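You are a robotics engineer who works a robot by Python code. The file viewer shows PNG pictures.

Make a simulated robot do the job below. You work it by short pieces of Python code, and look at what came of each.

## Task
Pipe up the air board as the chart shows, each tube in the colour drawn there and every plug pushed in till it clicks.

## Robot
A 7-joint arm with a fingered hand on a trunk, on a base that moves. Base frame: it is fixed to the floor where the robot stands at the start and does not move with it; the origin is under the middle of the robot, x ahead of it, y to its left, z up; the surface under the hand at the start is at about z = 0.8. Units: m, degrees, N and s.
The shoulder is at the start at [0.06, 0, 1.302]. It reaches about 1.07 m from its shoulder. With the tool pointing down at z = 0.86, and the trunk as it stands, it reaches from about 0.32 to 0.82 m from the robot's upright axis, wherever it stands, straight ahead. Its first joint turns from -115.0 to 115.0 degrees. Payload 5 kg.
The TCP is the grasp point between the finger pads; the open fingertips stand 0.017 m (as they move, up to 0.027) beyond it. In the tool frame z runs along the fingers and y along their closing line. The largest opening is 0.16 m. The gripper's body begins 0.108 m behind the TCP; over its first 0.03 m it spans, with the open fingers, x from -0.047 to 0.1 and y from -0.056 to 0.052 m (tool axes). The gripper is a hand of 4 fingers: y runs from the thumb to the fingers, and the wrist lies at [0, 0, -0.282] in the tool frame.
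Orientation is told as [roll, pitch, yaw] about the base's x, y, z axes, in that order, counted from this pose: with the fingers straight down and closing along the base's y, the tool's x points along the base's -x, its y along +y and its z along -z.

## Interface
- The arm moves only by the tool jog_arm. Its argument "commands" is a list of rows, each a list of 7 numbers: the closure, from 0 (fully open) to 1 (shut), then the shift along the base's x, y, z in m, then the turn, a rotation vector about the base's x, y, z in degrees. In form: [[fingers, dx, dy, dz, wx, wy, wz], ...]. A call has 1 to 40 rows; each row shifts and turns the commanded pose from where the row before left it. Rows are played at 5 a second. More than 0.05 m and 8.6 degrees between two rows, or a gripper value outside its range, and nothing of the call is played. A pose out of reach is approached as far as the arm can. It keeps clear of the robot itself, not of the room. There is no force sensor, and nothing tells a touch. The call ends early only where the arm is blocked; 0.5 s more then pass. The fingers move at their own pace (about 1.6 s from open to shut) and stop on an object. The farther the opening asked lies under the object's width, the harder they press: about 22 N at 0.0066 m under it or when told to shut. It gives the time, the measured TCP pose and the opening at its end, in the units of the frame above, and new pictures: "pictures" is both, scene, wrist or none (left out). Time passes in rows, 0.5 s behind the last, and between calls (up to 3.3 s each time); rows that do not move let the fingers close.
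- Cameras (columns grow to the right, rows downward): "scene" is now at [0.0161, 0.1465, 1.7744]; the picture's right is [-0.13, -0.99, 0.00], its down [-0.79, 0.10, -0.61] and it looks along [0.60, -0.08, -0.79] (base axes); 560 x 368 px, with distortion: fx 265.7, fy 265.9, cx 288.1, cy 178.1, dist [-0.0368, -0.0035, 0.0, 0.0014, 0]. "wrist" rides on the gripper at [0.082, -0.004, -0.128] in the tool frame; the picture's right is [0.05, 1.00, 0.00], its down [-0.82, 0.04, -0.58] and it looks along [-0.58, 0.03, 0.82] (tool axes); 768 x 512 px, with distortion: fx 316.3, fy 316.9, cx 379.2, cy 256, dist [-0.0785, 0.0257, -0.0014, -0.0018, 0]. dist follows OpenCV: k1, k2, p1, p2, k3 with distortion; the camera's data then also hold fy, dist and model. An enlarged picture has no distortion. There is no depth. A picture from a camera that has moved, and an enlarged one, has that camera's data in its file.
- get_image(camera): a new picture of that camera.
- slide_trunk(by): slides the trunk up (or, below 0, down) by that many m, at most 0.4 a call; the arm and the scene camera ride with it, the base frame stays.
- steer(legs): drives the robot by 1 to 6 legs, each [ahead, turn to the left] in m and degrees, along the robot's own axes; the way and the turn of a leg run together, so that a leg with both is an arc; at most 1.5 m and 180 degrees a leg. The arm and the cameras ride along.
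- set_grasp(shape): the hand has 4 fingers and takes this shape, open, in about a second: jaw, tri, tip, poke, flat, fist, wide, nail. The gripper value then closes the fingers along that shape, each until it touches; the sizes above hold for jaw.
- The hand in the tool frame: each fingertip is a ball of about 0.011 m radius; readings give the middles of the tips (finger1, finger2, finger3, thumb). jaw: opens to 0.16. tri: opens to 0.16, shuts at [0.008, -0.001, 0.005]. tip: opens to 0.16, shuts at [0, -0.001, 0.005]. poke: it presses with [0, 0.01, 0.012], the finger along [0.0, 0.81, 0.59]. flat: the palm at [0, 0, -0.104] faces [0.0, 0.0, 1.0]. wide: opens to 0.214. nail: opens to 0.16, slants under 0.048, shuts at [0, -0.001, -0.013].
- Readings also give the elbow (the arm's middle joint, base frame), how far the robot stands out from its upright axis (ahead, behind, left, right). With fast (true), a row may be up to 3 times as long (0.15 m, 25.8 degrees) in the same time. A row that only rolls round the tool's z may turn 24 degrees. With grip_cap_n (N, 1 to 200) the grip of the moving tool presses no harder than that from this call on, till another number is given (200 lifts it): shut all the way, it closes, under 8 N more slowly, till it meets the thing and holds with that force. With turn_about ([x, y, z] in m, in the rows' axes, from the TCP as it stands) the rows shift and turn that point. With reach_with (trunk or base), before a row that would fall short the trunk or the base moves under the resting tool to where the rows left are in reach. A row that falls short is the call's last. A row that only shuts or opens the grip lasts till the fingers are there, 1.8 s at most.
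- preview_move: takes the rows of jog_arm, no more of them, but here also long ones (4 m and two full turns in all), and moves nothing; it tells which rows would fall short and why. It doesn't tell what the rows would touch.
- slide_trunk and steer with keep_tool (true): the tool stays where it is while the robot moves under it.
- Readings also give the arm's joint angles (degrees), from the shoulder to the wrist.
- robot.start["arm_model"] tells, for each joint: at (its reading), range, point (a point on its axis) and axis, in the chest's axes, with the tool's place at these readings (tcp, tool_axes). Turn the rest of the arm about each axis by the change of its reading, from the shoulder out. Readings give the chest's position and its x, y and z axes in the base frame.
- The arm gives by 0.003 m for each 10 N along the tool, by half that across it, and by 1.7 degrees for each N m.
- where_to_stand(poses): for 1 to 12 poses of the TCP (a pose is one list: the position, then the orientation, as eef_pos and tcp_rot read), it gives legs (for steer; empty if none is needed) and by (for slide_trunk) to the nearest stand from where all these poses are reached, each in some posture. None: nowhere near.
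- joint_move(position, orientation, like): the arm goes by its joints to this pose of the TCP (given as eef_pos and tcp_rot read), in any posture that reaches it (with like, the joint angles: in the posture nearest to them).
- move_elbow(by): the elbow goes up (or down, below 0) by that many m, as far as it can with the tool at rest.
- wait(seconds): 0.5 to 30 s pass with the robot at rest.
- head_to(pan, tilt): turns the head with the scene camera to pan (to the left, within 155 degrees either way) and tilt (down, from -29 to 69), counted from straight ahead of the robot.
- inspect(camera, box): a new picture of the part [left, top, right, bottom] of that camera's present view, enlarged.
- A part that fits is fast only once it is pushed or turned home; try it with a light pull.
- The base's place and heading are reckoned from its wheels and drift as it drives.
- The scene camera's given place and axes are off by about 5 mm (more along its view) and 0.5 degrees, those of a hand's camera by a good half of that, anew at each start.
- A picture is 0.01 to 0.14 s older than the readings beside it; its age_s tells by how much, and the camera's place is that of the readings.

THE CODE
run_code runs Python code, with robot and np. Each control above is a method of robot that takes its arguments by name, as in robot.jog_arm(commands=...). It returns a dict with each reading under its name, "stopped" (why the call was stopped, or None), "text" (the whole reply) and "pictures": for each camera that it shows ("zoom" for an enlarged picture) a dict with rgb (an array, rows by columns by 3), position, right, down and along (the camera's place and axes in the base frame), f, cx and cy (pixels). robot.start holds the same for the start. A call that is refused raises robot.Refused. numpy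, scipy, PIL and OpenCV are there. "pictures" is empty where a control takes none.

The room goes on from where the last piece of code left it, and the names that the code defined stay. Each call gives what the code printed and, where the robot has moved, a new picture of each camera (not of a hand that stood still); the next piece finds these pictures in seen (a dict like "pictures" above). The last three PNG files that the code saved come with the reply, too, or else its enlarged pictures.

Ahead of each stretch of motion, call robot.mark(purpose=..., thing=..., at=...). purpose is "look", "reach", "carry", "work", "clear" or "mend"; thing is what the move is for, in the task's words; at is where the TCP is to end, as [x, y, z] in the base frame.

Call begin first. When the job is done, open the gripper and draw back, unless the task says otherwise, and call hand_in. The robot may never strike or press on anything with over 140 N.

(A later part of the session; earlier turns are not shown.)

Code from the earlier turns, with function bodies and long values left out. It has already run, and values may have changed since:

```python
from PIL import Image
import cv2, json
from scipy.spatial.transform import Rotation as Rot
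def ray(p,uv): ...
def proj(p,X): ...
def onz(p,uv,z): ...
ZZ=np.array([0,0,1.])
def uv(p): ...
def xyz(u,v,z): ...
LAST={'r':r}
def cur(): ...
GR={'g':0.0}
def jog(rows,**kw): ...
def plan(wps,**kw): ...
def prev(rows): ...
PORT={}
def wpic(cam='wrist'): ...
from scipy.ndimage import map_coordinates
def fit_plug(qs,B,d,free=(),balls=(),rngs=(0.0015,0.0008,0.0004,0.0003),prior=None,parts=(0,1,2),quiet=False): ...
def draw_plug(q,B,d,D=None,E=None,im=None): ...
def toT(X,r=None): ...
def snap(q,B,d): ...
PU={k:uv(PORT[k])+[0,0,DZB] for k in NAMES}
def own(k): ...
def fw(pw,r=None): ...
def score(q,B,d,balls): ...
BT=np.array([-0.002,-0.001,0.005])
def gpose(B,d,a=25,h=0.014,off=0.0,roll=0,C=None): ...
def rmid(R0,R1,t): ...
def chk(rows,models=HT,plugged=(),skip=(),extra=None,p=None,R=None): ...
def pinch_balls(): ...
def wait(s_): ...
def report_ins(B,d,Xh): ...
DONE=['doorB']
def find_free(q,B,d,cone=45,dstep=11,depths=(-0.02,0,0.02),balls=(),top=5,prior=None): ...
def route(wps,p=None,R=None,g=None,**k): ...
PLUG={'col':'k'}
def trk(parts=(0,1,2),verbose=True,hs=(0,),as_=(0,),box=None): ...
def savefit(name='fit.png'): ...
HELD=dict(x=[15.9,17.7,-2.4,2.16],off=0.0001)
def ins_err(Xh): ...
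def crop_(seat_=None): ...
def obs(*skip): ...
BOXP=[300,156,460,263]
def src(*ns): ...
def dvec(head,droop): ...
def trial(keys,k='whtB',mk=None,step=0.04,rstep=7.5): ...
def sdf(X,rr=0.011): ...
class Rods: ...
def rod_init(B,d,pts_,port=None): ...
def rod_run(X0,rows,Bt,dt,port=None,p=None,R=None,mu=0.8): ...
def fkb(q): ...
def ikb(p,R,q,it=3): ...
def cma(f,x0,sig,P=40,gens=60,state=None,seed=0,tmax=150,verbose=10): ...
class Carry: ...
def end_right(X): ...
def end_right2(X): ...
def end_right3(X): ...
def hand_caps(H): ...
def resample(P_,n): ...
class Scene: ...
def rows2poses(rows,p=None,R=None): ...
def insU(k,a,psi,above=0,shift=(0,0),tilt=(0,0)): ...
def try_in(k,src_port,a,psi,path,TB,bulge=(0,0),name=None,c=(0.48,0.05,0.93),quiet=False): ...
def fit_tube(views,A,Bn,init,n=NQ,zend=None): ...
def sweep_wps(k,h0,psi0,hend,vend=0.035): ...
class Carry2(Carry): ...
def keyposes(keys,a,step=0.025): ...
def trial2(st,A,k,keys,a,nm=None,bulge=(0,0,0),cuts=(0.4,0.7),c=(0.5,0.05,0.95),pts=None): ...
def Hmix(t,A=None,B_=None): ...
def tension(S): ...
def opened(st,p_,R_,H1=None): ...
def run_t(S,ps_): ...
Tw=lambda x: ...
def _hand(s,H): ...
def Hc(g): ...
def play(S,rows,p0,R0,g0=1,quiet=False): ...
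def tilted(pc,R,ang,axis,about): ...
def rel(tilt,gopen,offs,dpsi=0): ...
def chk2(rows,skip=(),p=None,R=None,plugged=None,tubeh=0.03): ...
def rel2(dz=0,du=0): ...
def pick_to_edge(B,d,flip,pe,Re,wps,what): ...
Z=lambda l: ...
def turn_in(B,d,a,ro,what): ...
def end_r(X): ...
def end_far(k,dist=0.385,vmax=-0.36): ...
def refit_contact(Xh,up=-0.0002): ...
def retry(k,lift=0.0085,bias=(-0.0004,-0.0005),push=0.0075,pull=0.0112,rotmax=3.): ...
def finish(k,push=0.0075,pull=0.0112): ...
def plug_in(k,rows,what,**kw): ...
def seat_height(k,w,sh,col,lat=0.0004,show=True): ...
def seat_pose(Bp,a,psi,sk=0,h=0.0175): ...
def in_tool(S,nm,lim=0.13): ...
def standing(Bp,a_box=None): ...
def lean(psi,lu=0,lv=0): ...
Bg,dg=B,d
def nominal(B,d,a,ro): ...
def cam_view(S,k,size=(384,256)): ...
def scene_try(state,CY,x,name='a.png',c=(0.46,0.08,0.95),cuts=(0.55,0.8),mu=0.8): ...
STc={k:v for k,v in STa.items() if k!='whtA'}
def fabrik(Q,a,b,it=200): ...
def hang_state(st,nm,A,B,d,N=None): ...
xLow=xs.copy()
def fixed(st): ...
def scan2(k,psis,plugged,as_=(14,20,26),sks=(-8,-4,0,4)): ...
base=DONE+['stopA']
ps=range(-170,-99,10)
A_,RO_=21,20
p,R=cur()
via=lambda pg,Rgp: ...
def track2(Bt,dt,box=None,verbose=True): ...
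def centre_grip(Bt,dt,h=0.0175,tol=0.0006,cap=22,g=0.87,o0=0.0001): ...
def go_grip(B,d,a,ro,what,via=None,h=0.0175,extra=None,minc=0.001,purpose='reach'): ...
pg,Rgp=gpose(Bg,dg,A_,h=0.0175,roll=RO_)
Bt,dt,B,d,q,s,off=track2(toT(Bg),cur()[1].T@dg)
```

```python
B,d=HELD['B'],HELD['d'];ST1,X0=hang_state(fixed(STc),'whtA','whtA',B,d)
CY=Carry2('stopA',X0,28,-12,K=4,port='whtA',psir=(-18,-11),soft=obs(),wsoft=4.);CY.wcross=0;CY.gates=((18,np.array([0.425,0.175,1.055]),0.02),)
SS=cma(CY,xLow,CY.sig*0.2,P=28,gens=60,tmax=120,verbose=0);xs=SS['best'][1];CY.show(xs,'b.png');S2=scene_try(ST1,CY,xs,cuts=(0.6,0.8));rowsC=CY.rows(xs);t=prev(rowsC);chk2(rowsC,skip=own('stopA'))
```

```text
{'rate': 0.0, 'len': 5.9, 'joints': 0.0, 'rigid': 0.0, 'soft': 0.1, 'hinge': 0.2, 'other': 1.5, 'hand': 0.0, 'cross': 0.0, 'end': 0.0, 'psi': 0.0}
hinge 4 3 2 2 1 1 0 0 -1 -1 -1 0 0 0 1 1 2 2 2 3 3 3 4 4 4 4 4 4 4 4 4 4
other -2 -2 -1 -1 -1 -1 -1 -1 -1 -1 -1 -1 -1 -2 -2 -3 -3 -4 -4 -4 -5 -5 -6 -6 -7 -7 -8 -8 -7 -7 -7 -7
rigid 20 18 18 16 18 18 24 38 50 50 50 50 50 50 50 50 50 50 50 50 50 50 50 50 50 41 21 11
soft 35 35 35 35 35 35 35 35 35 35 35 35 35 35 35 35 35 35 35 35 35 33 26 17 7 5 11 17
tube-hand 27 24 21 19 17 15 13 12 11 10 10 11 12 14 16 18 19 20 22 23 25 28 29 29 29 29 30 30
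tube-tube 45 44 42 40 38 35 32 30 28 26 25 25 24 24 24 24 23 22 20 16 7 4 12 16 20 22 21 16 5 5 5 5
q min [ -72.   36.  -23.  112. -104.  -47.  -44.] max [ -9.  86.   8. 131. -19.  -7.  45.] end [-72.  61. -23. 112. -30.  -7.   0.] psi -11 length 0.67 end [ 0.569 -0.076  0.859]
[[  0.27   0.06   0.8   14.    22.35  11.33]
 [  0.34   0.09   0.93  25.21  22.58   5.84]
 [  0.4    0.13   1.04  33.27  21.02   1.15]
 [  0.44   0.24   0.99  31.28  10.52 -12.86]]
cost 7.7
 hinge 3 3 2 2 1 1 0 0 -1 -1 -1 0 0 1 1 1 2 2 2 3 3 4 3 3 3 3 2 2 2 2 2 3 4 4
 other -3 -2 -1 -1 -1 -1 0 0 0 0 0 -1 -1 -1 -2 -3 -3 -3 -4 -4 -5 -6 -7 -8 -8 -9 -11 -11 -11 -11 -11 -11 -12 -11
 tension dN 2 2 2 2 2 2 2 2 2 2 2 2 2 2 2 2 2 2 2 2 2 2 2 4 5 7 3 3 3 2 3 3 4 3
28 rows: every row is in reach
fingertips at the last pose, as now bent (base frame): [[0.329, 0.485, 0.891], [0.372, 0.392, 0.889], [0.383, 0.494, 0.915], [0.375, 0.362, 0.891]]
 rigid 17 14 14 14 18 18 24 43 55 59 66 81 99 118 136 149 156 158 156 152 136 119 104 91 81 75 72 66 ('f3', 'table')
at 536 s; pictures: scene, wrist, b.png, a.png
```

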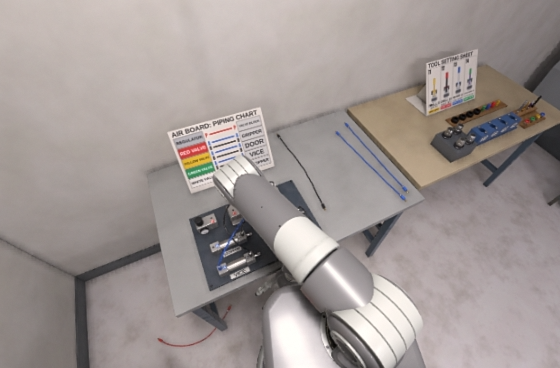

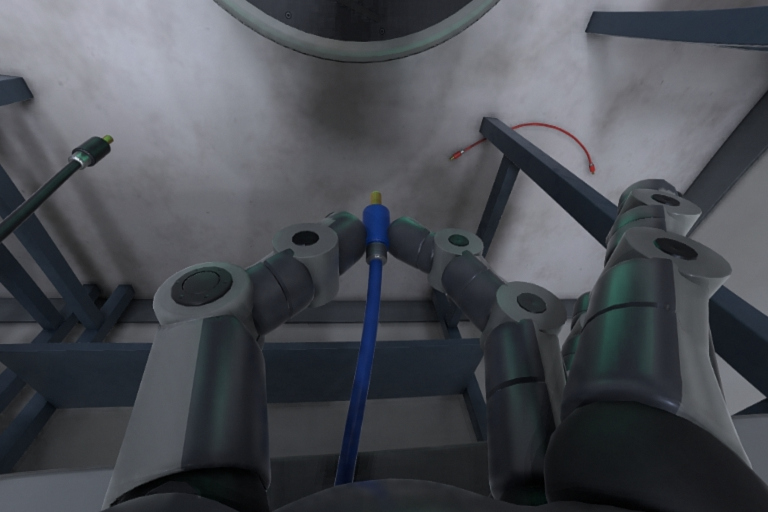

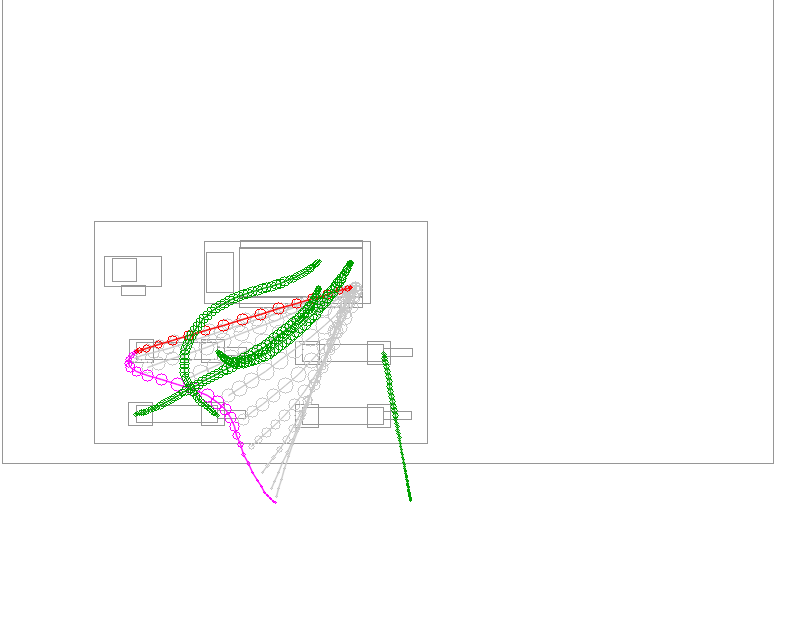

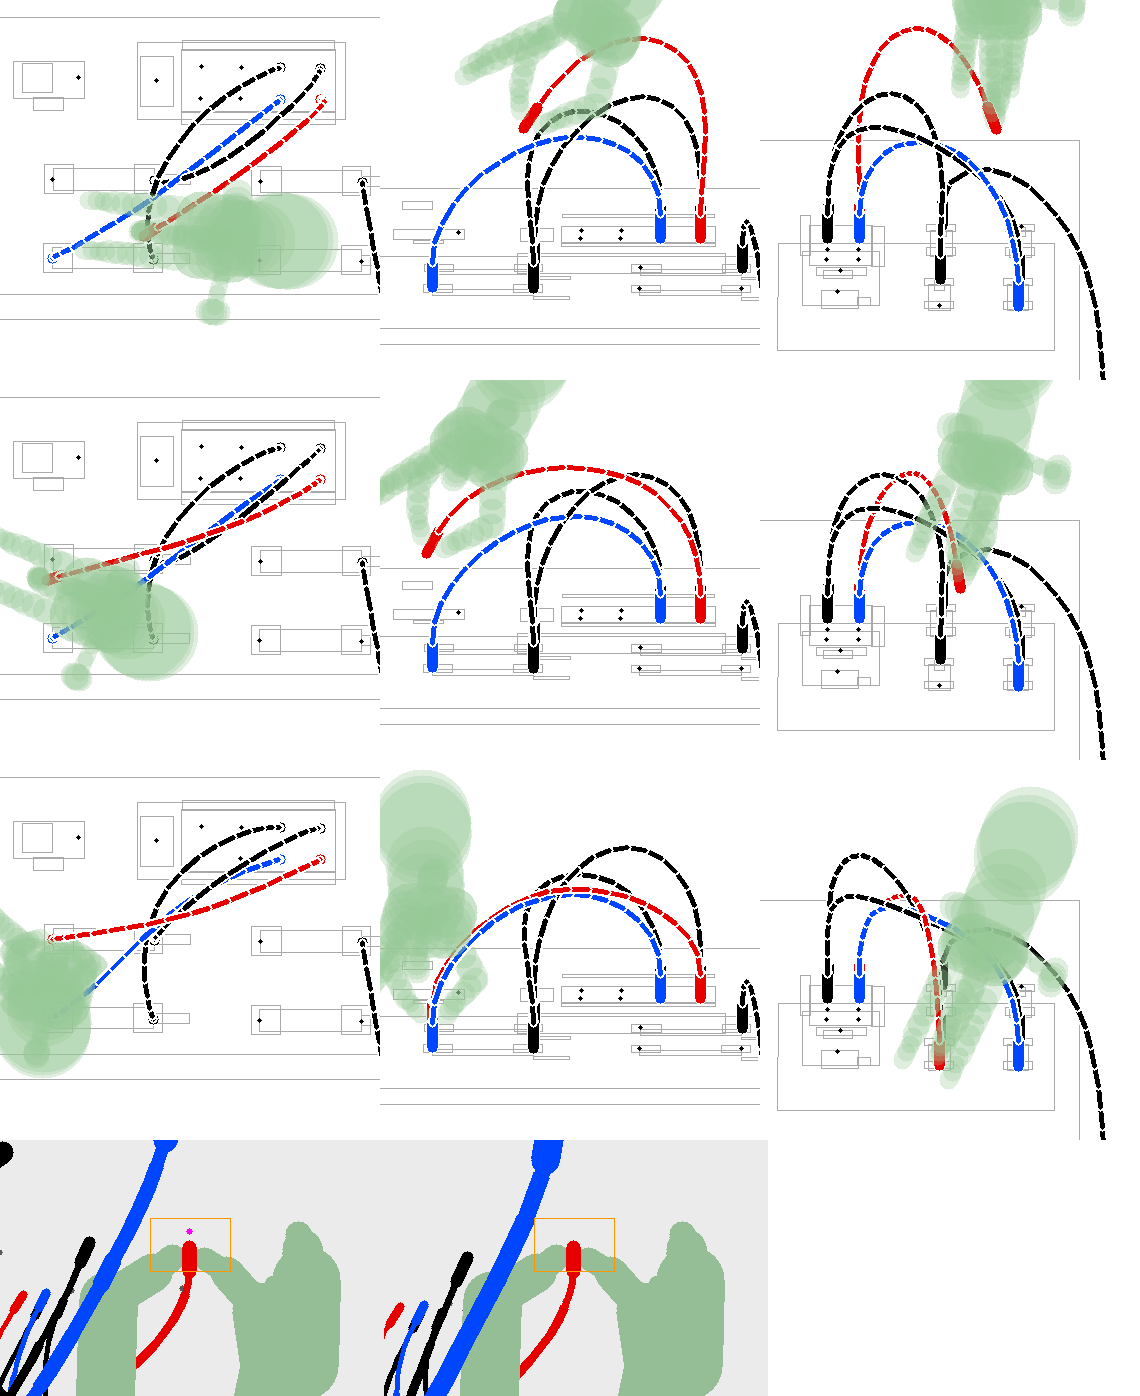

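```python
ok=plug_in('stopA',rowsC,'blue tube, second plug into STOPPER A');print(ok)
```

```text
t 541.9 stop None uvz [0.4679 0.2446 0.8947] rot [2.1, -21.4, 6.1] open 0.0108 q [-72.2, 61.1, -23.0, 112.5, -30.8, -7.6, 1.4] chest [-0.0749, 0.0011, 1.3615]
t 541.9 sc 54 n [36, 42, 16] h 16.82 a 23.6 skew -1.4 y 0.82
seen ['stopA'] shift [0.01 0.64 0.02] sd [1.06 0.2  1.12] chi 0.0
tip-hole fwd -3.26 left -1.79 up 10.17 | tilt pin fwd -2.2 left 0.7 | gap 23.06
t 545.1 sc 53 n [39, 45, 16] h 16.89 a 28.5 skew -1.9 y 0.79
  (no tracking)
tip-hole fwd -1.01 left 1.15 up 1.61 | tilt pin fwd -6.9 left 0.7 | gap 14.41
t 547.4 sc 57 n [41, 47, 15] h 17.08 a 31.1 skew -1.8 y 0.75
tip-hole fwd -0.77 left -1.28 up 3.44 | tilt pin fwd -4.6 left 0.6 | gap 16.30
t 549.5 sc 63 n [44, 47, 16] h 17.15 a 34.0 skew -1.8 y 0.76
tip-hole fwd -3.04 left 0.55 up 3.38 | tilt pin fwd -4.5 left 0.3 | gap 16.24
not aligned
False
at 550 s; pictures: scene, wrist, fit.png
```

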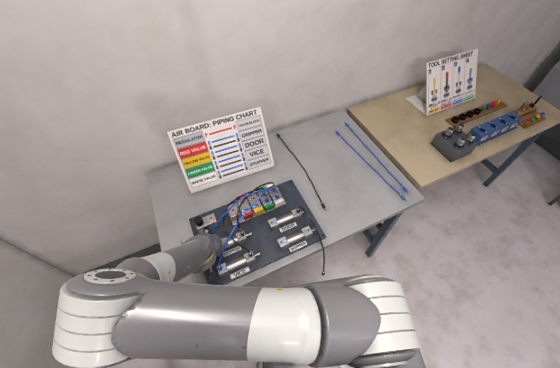

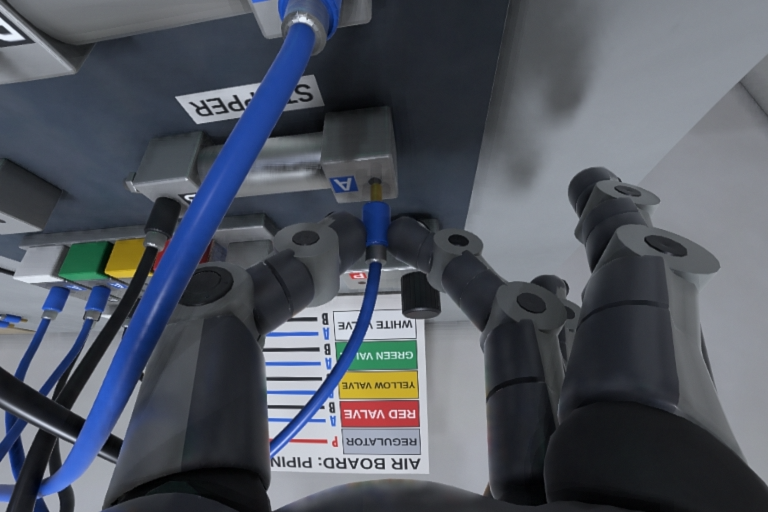

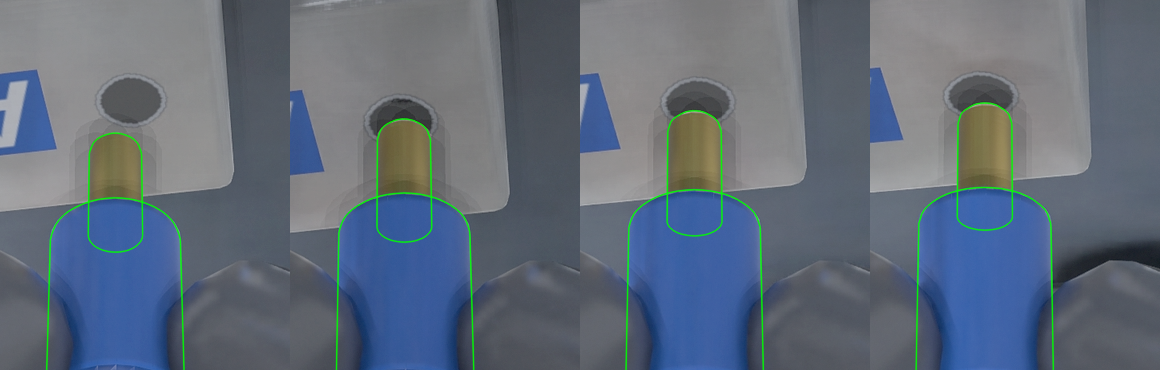

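```python
def hole_px(q,c0):
    """centre of a partly hidden port from the dark disc's free edge"""
    g=cv2.GaussianBlur(q['rgb'].astype(np.float32).mean(2),(0,0),1.0);X0_=onz(q,np.array(c0,float),LAST['Xh'][2]);best=None;th=np.radians(np.arange(0,360,6));ring=np.c_[np.cos(th),np.sin(th),0*th];tip=proj(q,HELD['B']+0.0129*HELD['d'])
    for dx in np.arange(-1.2,1.21,0.15):
        for dy in np.arange(-1.2,1.21,0.15):
            X=X0_+np.array([dx,dy,0])*1e-3;a=proj(q,X+0.0032*ring);b=proj(q,X+0.0038*ring);ok=(np.abs(a[:,0]-tip[0])>32)|(a[:,1]<tip[1]-16)
            v=(map_coordinates(g,b[ok].T[::-1],order=1)-map_coordinates(g,a[ok].T[::-1],order=1)).mean()
            if best is None or v>best[0]: best=(v,X)
    return best[1]
q=HELD['q'];LAST['Xh']=PORT['stopA'].copy()
try:
    Xh=hole_px(q,(360,124));print('hole px',proj(q,Xh),(uv(Xh)-PU['stopA'])*1e3)
    if np.linalg.norm(proj(q,Xh)-[360,124])>6: Xh=onz(q,np.array([360,124.]),PORT['stopA'][2])
except Exception as ex:
    print(ex);o,rr=ray(q,np.array([360,124.]));Xh=o+rr*(PORT['stopA'][2]-o[2])/rr[2]
LAST['Xh']=Xh;report_ins(HELD['B'],HELD['d'],Xh)
def dive(k,lead=0.0007,rotmax=3.,as_=(2,)):
    Xh=LAST['Xh'];trk(as_=as_);report_ins(HELD['B'],HELD['d'],Xh);ims=[crop_()];p,R=cur();fwd=R[:,2]*[1,1,0];fwd/=np.linalg.norm(fwd)
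    if HELD['s']<25: print('poor fit');return False
    e=ins_err(Xh)-lead*fwd;rv=np.degrees(np.cross(HELD['d'],-ZZ));rv*=min(1,rotmax/np.linalg.norm(rv));arm=R@(HELD['Bt']+0.0129*HELD['dt']);sh=-e*[1,1,0]-np.cross(np.radians(rv),arm);d2=Rot.from_rotvec(rv,degrees=True).apply(HELD['d']);dz=-0.0055-e[2];sl=d2*[1,1,0]*0.004
    r=robot.jog_arm(commands=[[1,*map(float,sh),*map(float,rv)],[1,0,0,dz*0.3,0,0,0],[1,0,0,dz*0.35,0,0,0],[1,sl[0],sl[1],dz*0.35,0,0,0]],grip_cap_n=22,pictures='wrist');LAST['r']=r
    trk(parts=(1,2),as_=(0,-3));report_ins(HELD['B'],HELD['d'],Xh);ims.append(crop_());Image.fromarray(np.hstack(ims)).save('fit.png');return ins_err(Xh)[2]<-0.0025
print(dive('stopA'))
```

```text
hole px [360.7306 126.7347] [-1.7644  0.3353  0.    ]
tip-hole fwd 0.98 left 0.38 up 1.28 | tilt pin fwd -4.5 left 0.3 | gap 14.14
t 549.5 sc 60 n [46, 49, 17] h 17.46 a 38.6 skew -3.1 y 1.16
tip-hole fwd -1.47 left 0.19 up 1.30 | tilt pin fwd -9.2 left -0.8 | gap 14.04
t 555.5 sc 55 n [47, 14] h 16.76 a 44.0 skew -3.3 y 1.28
tip-hole fwd -2.00 left 0.82 up -0.85 | tilt pin fwd -11.4 left -0.3 | gap 11.79
False
at 556 s; pictures: scene, wrist, fit.png
```

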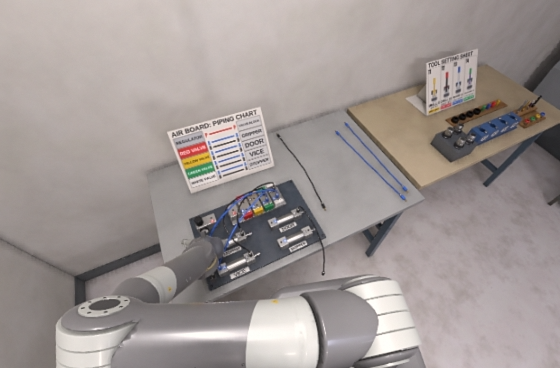

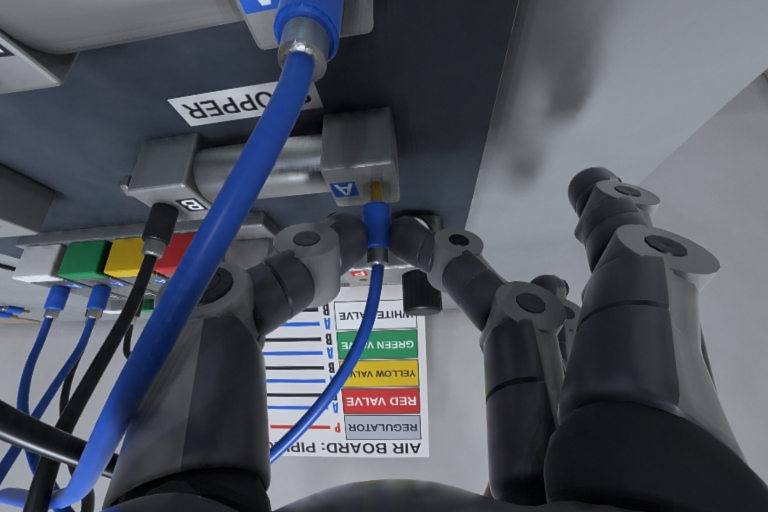

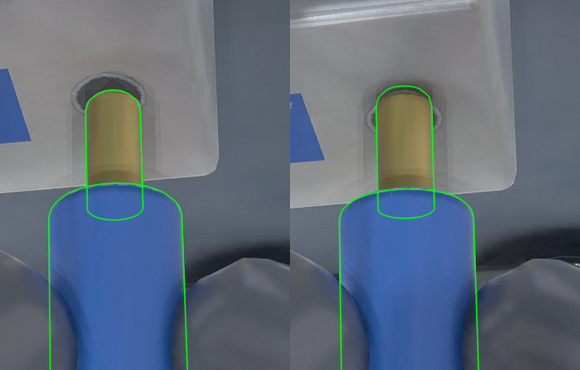

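```python
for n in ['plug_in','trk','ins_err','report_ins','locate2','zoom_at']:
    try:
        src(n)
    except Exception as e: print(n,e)
print(LAST['r']['clock'], cur())
Image.fromarray(HELD['q']['rgb']).save('a.png')
```

```text
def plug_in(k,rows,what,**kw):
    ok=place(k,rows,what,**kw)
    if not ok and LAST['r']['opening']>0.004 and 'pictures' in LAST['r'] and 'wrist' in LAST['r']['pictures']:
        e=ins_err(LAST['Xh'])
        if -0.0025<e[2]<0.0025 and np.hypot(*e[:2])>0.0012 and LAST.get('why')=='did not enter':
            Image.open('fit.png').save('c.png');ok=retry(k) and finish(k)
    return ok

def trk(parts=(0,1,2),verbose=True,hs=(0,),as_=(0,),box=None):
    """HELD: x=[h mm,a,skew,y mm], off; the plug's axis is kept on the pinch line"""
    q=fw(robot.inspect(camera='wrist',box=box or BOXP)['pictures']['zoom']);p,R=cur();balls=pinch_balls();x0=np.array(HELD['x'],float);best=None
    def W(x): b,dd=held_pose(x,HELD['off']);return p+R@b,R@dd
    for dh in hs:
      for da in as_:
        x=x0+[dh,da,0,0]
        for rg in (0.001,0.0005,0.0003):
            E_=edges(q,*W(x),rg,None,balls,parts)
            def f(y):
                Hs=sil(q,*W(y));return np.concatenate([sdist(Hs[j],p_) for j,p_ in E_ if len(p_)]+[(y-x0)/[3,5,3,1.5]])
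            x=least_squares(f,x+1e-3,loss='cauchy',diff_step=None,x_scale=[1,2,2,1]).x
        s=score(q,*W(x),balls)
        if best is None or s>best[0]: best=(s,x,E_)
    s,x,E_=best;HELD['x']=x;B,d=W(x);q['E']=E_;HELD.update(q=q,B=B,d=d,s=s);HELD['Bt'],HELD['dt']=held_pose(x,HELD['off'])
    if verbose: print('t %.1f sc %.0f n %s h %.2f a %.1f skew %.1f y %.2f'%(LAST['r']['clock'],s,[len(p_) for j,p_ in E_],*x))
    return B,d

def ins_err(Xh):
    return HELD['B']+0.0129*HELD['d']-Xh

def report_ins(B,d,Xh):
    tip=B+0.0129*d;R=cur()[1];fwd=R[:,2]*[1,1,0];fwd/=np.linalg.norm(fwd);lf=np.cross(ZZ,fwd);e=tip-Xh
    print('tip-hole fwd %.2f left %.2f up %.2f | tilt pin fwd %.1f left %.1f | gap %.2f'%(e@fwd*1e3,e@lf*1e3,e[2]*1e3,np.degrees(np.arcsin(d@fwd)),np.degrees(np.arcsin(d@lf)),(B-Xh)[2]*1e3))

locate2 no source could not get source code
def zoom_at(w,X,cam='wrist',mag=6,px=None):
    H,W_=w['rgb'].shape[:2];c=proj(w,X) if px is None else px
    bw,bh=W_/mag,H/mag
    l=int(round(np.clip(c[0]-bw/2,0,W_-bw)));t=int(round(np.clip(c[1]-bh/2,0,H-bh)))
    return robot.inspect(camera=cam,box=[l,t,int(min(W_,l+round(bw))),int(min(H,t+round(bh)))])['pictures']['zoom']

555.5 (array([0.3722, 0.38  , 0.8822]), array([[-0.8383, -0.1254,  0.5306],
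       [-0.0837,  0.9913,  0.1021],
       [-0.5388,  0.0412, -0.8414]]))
at 556 s; pictures: a.png
```

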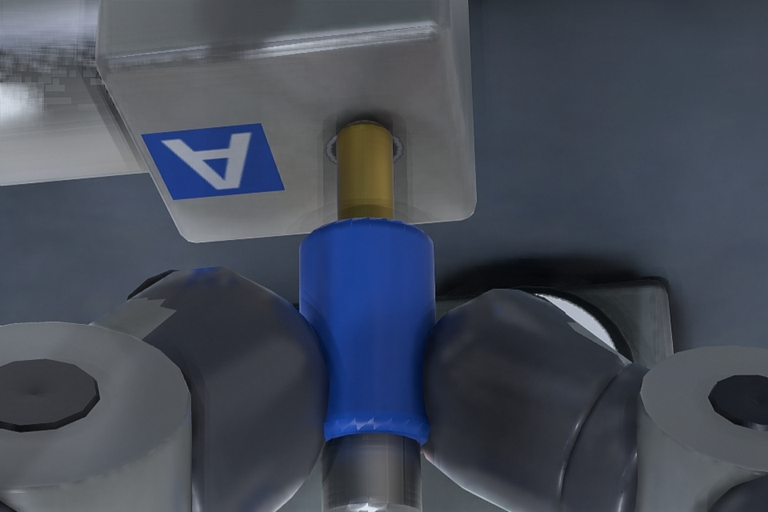

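```python
def retry2(k,lift=0.007,bias=(0.0011,0.),rotmax=3.,push=0.0075,pull=0.0112):
    Xh=LAST['Xh'];ims=[];refit_contact(Xh);p,R=cur();fwd=R[:,2]*[1,1,0];fwd/=np.linalg.norm(fwd);aim=bias[0]*fwd+bias[1]*np.cross(ZZ,fwd)
    def done(ok,why=''):
        print(why);Image.fromarray(np.hstack(ims)).save('fit.png');return ok
    def step(rows,parts,seat=False,**kw):
        r=robot.jog_arm(commands=[list(map(float,x)) for x in rows],grip_cap_n=22);LAST['r']=r;GR['g']=1;print('open %.4f z %.4f'%(r['opening'],r['eef_pos'][2]),end=' ')
        if r['opening']<0.004: return False
        trk(parts=parts,**kw);report_ins(HELD['B'],HELD['d'],Xh);ims.append(crop_(Xh if seat else None));return HELD['s']>12 and not r['stopped']
    e=ins_err(Xh)-aim;rv=np.degrees(np.cross(HELD['d'],-ZZ));rv*=min(1,rotmax/np.linalg.norm(rv));arm=R@(HELD['Bt']+0.0129*HELD['dt']);sh=-e*[1,1,0]-np.cross(np.radians(rv),arm)
    robot.mark(purpose='mend',thing='set the pin from the rim into the stopper A port and press it home',at=list(map(float,p+sh-[0,0,0.013])))
    if not step([[1,0,0,lift*0.8,0,0,0],[1,*(sh+[0,0,lift*0.2]),*rv]],(0,1,2),as_=(0,3)): return done(False,'lost')
    e=ins_err(Xh)-aim*0.8;a0=HELD['x'][1]
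    if np.hypot(*e[:2])>0.004 or e[2]<0.0002: return done(False,'far off')
    dz=-0.0055-e[2];first=[[1,-e[0],-e[1],0,0,0,0]] if np.hypot(*e[:2])>0.0012 else [];sl=HELD['d']*[1,1,0]*0.006
    if not step(first+[[1,0 if first else -e[0],0 if first else -e[1],dz*0.3,0,0,0],[1,0,0,dz*0.35,0,0,0],[1,sl[0],sl[1],dz*0.35,0,0,0]],(1,2),as_=(0,-3)): return done(False,'lost')
    if ins_err(Xh)[2]>-0.0025: return done(False,'did not enter')
    off=(HELD['B']-HELD['x'][0]*1e-3*HELD['d']-Xh)*[1,1,0];print('pinch off mm',(off*1e3).round(1));n=np.linalg.norm(off);off*=min(1,0.005/max(n,1e-6))
    dz=-push-(HELD['B']-Xh)[2]
    step([[1,-off[0]*0.6,-off[1]*0.6,dz*0.15,0,0,0],[1,-off[0]*0.4,-off[1]*0.4,dz*0.25,0,0,0],[1,0,0,dz*0.3,0,0,0],[1,0,0,dz*0.3,0,0,0]],(1,2),True,hs=(0,-1),as_=(0,-5,-9));g1=(HELD['B']-Xh)[2];z1=cur()[0][2]
    if g1>0.0016: return done(False,'not home')
    step([[1,0,0,pull/3,0,0,0]]*3,(1,2),True,hs=(0,1));g2=(HELD['B']-Xh)[2];z2=cur()[0][2]
    ok=g2-g1<0.0009 and z2-z1<0.003
    if ok and k not in DONE: DONE.append(k)
    return done(ok,'pull: plug moved %.2f mm, hand rose %.2f mm; t %.1f'%((g2-g1)*1e3,(z2-z1)*1e3,LAST['r']['clock']))
ok=retry2('stopA');print(ok,DONE)
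Image.fromarray(HELD['q']['rgb']).save('a.png')
```

```text
refit [15.93 38.82 -3.21  1.23  2.4 ]
tip-hole fwd -1.45 left 0.81 up -0.22 | tilt pin fwd -6.2 left -0.5 | gap 12.60
open 0.0107 z 0.8861 t 557.2 sc 69 n [47, 46, 14] h 16.07 a 40.3 skew -2.9 y 1.21
tip-hole fwd -1.48 left 0.68 up 3.64 | tilt pin fwd -4.8 left -0.0 | gap 16.50
open 0.0107 z 0.8791 t 559.5 sc 57 n [47, 12] h 16.13 a 43.5 skew -3.1 y 1.27
tip-hole fwd 1.51 left -0.25 up -3.11 | tilt pin fwd -7.9 left -0.3 | gap 9.67
pinch off mm [5.4 0.9 0. ]
open 0.0115 z 0.8680 t 560.5 sc 31 n [44, 10] h 14.47 a 37.0 skew -2.5 y 1.53
tip-hole fwd -0.40 left -0.88 up -13.07 | tilt pin fwd -1.0 left 0.3 | gap -0.17
open 0.0109 z 0.8693 t 561.4 sc 29 n [43, 11] h 15.31 a 35.0 skew -2.5 y 1.34
tip-hole fwd -0.23 left 1.15 up -12.71 | tilt pin fwd 0.6 left 0.1 | gap 0.19
pull: plug moved 0.36 mm, hand rose 1.30 mm; t 561.4
True ['doorB', 'grnB', 'viceB', 'viceA', 'whtB', 'stopB', 'whtA', 'grnA', 'stopA']
at 561 s; pictures: scene, wrist, fit.png, a.png
```

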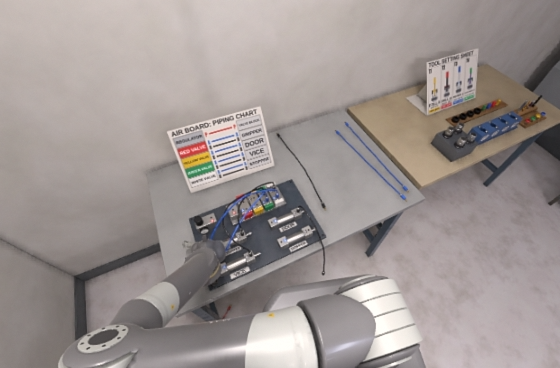

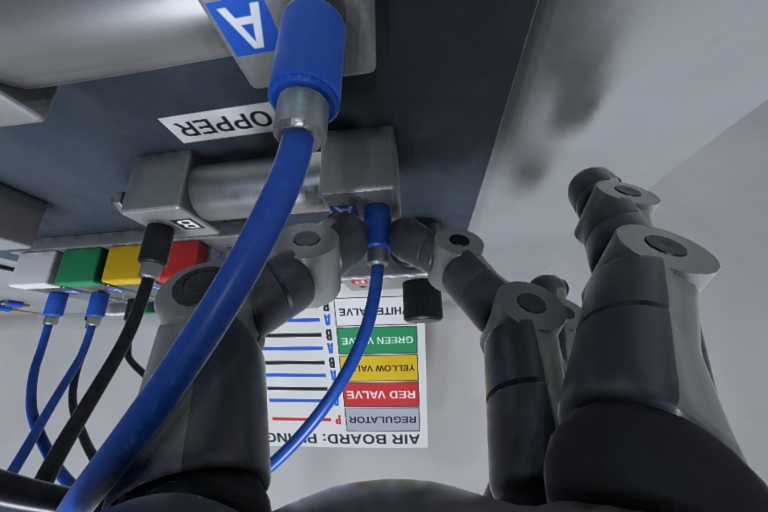

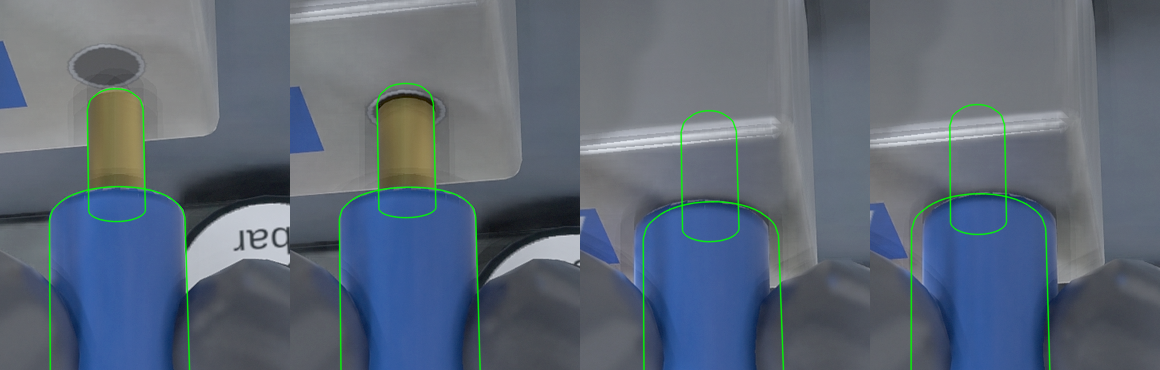

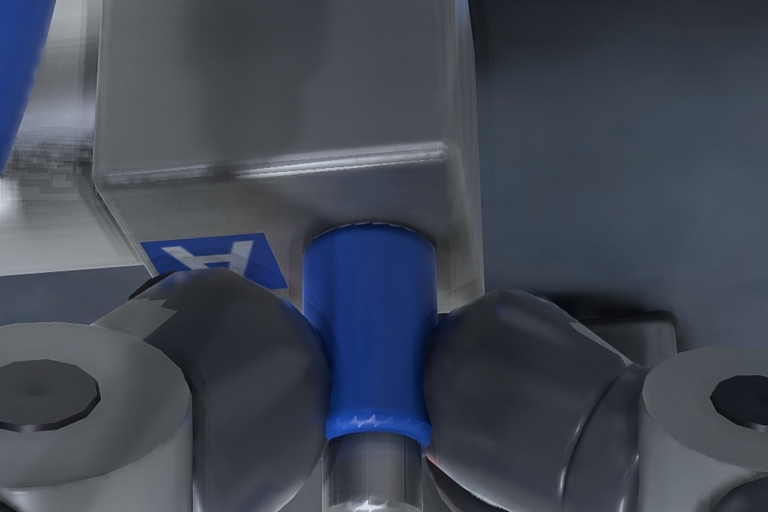

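```python
w=fw(wpic())
z=robot.inspect(camera='wrist',box=[200,0,440,160])['pictures']['zoom'];Image.fromarray(z['rgb']).save('a.png')
z=robot.inspect(camera='scene',box=[160,160,340,290])['pictures']['zoom'];Image.fromarray(z['rgb']).save('b.png')
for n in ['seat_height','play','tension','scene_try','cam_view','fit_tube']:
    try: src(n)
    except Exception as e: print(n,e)
print(LAST['r']['text'])
```

```text
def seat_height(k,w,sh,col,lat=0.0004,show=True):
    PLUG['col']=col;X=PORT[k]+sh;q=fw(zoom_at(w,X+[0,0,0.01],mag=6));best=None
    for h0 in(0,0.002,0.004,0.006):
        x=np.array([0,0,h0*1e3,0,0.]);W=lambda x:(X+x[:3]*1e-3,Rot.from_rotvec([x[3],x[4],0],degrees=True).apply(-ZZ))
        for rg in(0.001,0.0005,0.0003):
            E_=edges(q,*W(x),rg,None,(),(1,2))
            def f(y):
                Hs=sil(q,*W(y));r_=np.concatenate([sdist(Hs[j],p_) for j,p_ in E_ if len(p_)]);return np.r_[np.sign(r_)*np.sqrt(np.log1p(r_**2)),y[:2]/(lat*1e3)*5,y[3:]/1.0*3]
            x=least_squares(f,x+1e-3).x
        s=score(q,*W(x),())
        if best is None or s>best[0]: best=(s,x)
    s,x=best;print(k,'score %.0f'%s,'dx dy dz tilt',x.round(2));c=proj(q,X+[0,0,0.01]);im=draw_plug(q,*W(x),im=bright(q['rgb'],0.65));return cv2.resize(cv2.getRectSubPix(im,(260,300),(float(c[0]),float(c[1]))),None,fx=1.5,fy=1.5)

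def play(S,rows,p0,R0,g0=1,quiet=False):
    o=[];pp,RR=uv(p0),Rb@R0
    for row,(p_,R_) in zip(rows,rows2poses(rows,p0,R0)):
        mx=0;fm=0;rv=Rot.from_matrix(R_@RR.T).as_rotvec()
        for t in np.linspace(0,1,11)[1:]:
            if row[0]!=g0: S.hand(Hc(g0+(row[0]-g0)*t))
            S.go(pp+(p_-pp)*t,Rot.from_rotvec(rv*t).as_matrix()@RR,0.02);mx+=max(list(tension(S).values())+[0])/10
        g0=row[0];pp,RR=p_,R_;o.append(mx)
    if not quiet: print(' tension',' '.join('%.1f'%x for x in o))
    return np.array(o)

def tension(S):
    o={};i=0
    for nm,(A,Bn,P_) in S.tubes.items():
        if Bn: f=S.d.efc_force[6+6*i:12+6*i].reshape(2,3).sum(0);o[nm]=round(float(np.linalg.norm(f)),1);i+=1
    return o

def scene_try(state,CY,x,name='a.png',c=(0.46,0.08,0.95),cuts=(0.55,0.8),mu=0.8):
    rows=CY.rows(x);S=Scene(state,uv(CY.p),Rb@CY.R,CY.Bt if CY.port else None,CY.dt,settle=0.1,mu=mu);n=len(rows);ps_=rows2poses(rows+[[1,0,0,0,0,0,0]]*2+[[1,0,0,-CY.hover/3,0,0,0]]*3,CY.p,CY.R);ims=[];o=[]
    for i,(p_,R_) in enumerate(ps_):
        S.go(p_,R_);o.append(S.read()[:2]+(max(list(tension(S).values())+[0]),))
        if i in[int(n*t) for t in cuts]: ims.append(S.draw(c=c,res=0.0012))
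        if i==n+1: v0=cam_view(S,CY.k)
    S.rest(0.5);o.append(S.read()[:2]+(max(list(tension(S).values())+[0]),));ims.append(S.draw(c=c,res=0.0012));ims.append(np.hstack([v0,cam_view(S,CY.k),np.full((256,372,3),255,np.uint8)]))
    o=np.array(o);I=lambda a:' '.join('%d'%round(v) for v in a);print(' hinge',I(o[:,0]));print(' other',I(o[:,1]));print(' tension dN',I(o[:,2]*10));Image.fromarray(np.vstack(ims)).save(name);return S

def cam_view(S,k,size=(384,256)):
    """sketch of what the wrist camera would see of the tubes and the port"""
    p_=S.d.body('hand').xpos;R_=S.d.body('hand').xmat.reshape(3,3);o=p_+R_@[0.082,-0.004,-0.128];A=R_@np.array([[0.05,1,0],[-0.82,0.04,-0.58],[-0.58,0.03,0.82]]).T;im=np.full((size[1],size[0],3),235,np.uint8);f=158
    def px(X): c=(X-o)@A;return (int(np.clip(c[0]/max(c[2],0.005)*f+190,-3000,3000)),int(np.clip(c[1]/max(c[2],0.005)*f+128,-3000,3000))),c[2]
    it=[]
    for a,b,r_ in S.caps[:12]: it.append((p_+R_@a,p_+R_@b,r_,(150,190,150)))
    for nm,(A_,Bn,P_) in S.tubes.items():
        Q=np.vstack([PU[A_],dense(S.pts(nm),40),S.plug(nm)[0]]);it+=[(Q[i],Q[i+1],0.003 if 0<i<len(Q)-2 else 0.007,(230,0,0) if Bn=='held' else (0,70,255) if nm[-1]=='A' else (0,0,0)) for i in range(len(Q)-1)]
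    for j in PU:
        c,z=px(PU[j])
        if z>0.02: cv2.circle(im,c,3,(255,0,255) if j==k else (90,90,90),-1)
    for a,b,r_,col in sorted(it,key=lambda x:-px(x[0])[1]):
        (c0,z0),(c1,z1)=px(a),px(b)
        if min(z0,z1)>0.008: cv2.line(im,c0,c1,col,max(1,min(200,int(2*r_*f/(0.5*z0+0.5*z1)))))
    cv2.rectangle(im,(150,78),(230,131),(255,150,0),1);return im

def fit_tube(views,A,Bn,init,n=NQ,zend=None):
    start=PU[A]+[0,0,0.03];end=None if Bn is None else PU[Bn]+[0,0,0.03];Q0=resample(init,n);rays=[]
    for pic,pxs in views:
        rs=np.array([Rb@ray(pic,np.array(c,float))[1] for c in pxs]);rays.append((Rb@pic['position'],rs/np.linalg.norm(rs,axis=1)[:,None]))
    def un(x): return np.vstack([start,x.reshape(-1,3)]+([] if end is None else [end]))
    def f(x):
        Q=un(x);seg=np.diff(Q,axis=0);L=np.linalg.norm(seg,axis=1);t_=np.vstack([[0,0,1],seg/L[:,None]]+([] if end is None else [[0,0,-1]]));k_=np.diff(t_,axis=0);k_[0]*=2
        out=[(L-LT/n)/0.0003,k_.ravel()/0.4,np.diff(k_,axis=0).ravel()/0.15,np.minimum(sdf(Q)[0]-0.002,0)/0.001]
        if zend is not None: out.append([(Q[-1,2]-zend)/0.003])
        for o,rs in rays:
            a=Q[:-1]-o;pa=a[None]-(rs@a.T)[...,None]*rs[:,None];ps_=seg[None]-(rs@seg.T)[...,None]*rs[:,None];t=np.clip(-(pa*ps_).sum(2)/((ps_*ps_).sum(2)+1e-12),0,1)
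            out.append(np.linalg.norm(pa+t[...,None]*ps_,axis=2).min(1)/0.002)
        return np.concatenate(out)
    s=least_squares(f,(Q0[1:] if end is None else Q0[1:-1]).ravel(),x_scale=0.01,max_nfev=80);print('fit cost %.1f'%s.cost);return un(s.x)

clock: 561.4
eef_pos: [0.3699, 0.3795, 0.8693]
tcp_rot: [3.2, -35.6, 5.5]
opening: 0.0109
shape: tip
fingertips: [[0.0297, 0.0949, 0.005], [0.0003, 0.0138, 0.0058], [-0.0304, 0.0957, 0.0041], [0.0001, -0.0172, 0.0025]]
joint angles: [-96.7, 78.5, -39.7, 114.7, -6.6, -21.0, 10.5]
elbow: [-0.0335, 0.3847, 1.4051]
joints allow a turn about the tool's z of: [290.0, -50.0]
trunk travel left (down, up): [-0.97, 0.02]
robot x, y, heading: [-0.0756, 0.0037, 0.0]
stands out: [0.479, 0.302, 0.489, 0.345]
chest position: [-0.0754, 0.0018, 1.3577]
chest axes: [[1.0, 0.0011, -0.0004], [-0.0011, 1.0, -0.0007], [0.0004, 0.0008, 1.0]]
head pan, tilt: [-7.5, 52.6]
at 561 s; pictures: a.png, b.png
```

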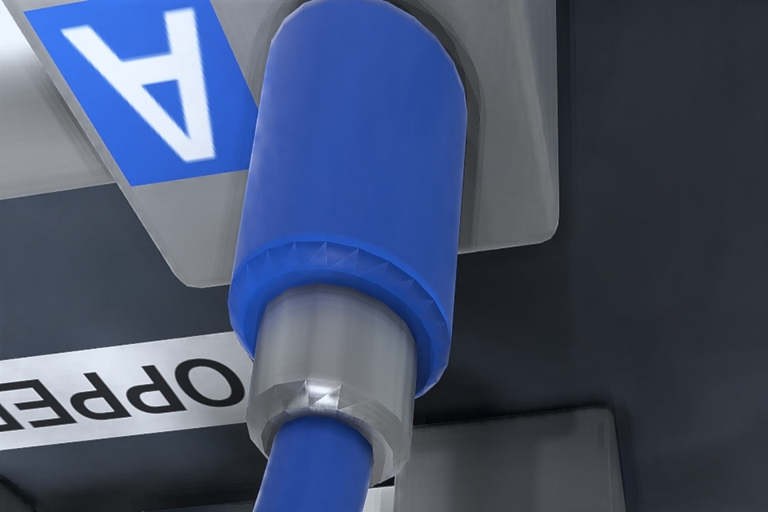

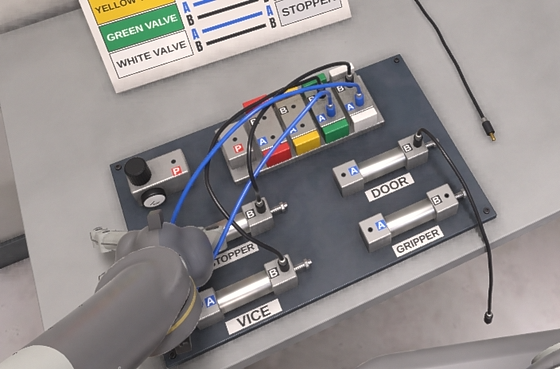

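```python
sh=LAST['Xh']-PORT['stopA'];print(sh*1e3)
import inspect as _i
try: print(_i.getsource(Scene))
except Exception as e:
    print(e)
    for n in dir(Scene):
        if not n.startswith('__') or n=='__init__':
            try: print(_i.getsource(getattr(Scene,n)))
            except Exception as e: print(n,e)
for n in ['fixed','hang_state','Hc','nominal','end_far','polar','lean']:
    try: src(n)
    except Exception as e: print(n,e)
```

```text
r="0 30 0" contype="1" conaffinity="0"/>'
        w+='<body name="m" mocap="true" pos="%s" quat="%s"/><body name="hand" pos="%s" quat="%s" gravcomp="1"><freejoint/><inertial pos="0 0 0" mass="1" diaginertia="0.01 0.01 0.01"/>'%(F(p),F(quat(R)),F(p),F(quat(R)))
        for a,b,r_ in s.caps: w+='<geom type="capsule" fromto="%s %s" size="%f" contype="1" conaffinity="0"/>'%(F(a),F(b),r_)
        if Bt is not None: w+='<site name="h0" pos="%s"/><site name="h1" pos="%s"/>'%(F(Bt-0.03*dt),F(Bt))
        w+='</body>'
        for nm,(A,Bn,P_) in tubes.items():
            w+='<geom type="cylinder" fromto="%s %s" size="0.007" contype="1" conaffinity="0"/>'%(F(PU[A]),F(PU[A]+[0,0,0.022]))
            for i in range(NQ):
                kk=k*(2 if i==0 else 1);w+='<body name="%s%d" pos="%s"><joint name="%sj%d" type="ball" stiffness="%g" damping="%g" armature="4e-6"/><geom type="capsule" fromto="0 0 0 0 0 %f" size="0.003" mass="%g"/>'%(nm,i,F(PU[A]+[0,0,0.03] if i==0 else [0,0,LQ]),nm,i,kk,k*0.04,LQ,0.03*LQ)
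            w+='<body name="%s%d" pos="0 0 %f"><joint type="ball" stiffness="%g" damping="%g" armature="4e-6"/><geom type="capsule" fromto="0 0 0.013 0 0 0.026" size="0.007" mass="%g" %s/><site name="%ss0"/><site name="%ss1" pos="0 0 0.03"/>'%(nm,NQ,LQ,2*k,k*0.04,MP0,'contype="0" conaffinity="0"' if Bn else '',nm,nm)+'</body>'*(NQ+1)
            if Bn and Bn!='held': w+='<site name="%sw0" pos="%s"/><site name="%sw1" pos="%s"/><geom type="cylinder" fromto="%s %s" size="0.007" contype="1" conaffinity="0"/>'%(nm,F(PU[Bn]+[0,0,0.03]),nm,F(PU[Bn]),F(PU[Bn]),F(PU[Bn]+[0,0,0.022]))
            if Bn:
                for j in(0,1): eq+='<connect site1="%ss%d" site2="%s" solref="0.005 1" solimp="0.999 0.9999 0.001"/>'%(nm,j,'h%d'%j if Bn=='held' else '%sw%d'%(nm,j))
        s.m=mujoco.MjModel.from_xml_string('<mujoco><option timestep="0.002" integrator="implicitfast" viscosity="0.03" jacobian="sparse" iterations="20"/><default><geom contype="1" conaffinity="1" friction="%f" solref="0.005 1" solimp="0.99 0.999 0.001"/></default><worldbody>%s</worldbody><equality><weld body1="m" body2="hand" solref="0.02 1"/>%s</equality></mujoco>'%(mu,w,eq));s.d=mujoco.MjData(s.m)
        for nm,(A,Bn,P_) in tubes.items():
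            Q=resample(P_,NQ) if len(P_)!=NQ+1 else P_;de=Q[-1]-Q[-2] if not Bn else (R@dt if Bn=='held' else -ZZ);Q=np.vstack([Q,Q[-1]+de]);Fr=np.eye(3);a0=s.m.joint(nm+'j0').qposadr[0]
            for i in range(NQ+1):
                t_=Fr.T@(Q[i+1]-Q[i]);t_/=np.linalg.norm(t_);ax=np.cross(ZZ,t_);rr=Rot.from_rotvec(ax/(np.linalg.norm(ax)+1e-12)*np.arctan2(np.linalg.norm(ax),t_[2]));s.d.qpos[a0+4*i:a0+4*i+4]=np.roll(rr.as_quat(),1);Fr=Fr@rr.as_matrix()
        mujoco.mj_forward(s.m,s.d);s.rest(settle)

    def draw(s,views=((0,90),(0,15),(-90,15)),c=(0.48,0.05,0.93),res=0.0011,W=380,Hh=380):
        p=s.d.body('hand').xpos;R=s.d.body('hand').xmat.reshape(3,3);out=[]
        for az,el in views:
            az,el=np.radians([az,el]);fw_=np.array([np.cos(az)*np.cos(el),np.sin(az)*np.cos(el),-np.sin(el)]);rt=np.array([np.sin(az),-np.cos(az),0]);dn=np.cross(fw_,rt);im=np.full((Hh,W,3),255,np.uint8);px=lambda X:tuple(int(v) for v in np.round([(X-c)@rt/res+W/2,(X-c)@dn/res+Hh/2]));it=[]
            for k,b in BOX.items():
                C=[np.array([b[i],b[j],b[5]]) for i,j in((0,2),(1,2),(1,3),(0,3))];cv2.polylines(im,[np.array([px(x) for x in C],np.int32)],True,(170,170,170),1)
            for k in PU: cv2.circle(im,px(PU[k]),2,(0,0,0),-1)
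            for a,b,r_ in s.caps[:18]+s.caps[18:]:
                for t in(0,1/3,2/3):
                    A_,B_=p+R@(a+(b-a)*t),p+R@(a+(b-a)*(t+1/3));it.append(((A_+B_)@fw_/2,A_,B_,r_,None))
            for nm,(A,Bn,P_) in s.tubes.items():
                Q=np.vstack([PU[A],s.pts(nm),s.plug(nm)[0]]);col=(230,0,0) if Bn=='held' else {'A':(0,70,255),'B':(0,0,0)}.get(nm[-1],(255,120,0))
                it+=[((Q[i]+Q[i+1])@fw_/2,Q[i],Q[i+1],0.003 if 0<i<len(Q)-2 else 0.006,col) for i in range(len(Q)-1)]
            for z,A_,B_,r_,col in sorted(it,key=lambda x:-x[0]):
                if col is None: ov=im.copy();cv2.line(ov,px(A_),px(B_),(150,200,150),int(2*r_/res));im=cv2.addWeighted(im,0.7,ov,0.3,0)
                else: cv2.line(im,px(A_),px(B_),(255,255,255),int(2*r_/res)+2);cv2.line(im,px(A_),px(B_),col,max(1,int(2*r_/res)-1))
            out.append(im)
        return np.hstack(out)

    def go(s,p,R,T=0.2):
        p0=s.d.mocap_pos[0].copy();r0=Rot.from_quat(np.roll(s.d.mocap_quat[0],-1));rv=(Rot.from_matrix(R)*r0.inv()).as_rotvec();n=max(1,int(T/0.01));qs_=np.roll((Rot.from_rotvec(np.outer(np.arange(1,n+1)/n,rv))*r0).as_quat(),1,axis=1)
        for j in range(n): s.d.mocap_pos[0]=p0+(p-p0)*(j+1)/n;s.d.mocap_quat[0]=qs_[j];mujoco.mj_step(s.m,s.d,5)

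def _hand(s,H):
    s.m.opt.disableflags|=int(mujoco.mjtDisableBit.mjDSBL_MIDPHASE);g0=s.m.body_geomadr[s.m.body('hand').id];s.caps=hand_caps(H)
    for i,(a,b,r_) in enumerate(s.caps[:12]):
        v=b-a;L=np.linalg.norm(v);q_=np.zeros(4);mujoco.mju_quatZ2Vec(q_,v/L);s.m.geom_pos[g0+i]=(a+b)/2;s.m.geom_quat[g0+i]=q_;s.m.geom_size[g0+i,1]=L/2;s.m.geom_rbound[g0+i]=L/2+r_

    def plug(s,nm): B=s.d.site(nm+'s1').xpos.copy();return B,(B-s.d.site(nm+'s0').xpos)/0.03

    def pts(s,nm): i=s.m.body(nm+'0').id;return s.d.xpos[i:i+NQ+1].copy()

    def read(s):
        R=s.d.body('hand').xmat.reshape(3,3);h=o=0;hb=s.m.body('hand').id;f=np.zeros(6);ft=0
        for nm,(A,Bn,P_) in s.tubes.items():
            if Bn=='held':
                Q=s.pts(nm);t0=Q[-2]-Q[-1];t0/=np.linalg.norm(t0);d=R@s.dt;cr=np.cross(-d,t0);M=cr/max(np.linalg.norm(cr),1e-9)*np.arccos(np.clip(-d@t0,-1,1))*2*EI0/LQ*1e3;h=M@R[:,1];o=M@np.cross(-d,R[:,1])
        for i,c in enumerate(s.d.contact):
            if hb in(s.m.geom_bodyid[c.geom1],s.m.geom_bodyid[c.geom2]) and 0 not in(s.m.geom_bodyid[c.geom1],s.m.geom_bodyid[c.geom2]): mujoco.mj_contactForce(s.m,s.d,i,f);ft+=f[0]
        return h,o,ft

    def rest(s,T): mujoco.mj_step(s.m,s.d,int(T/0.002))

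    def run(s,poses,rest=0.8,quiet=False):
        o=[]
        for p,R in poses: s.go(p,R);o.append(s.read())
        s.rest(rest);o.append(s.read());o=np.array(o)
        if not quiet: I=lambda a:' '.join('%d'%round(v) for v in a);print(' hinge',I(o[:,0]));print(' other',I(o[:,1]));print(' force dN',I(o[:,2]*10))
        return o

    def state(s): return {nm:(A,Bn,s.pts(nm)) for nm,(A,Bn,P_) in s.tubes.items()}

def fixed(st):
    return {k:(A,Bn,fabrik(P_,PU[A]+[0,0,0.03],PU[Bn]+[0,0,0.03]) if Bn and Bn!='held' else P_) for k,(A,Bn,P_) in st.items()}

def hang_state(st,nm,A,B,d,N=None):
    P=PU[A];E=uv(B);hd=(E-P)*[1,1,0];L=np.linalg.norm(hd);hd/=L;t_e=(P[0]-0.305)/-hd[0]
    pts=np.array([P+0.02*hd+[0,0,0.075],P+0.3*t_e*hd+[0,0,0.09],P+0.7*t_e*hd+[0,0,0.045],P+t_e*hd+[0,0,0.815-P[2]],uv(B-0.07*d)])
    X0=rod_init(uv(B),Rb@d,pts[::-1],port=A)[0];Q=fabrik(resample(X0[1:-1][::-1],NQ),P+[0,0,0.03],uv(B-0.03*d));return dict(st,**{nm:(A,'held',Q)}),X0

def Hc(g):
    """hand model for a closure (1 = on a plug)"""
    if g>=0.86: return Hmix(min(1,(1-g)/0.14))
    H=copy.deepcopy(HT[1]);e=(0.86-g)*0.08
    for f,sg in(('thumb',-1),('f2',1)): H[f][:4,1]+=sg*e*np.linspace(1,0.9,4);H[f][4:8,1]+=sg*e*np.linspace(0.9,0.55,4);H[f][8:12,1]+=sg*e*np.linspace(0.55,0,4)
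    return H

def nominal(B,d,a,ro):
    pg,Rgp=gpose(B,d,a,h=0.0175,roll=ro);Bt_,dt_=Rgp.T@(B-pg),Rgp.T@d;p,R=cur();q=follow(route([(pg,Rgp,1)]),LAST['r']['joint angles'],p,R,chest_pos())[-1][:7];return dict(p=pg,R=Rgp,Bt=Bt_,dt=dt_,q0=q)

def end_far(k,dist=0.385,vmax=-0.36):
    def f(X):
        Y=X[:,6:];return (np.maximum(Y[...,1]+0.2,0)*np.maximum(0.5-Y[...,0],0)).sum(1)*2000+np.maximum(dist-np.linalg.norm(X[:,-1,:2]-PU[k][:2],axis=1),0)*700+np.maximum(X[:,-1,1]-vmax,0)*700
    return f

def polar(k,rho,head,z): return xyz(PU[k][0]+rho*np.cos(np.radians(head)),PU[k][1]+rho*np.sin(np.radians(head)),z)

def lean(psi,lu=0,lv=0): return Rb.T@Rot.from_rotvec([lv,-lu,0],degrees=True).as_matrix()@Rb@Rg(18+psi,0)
at 561 s; pictures: none, as the robot has not moved
```

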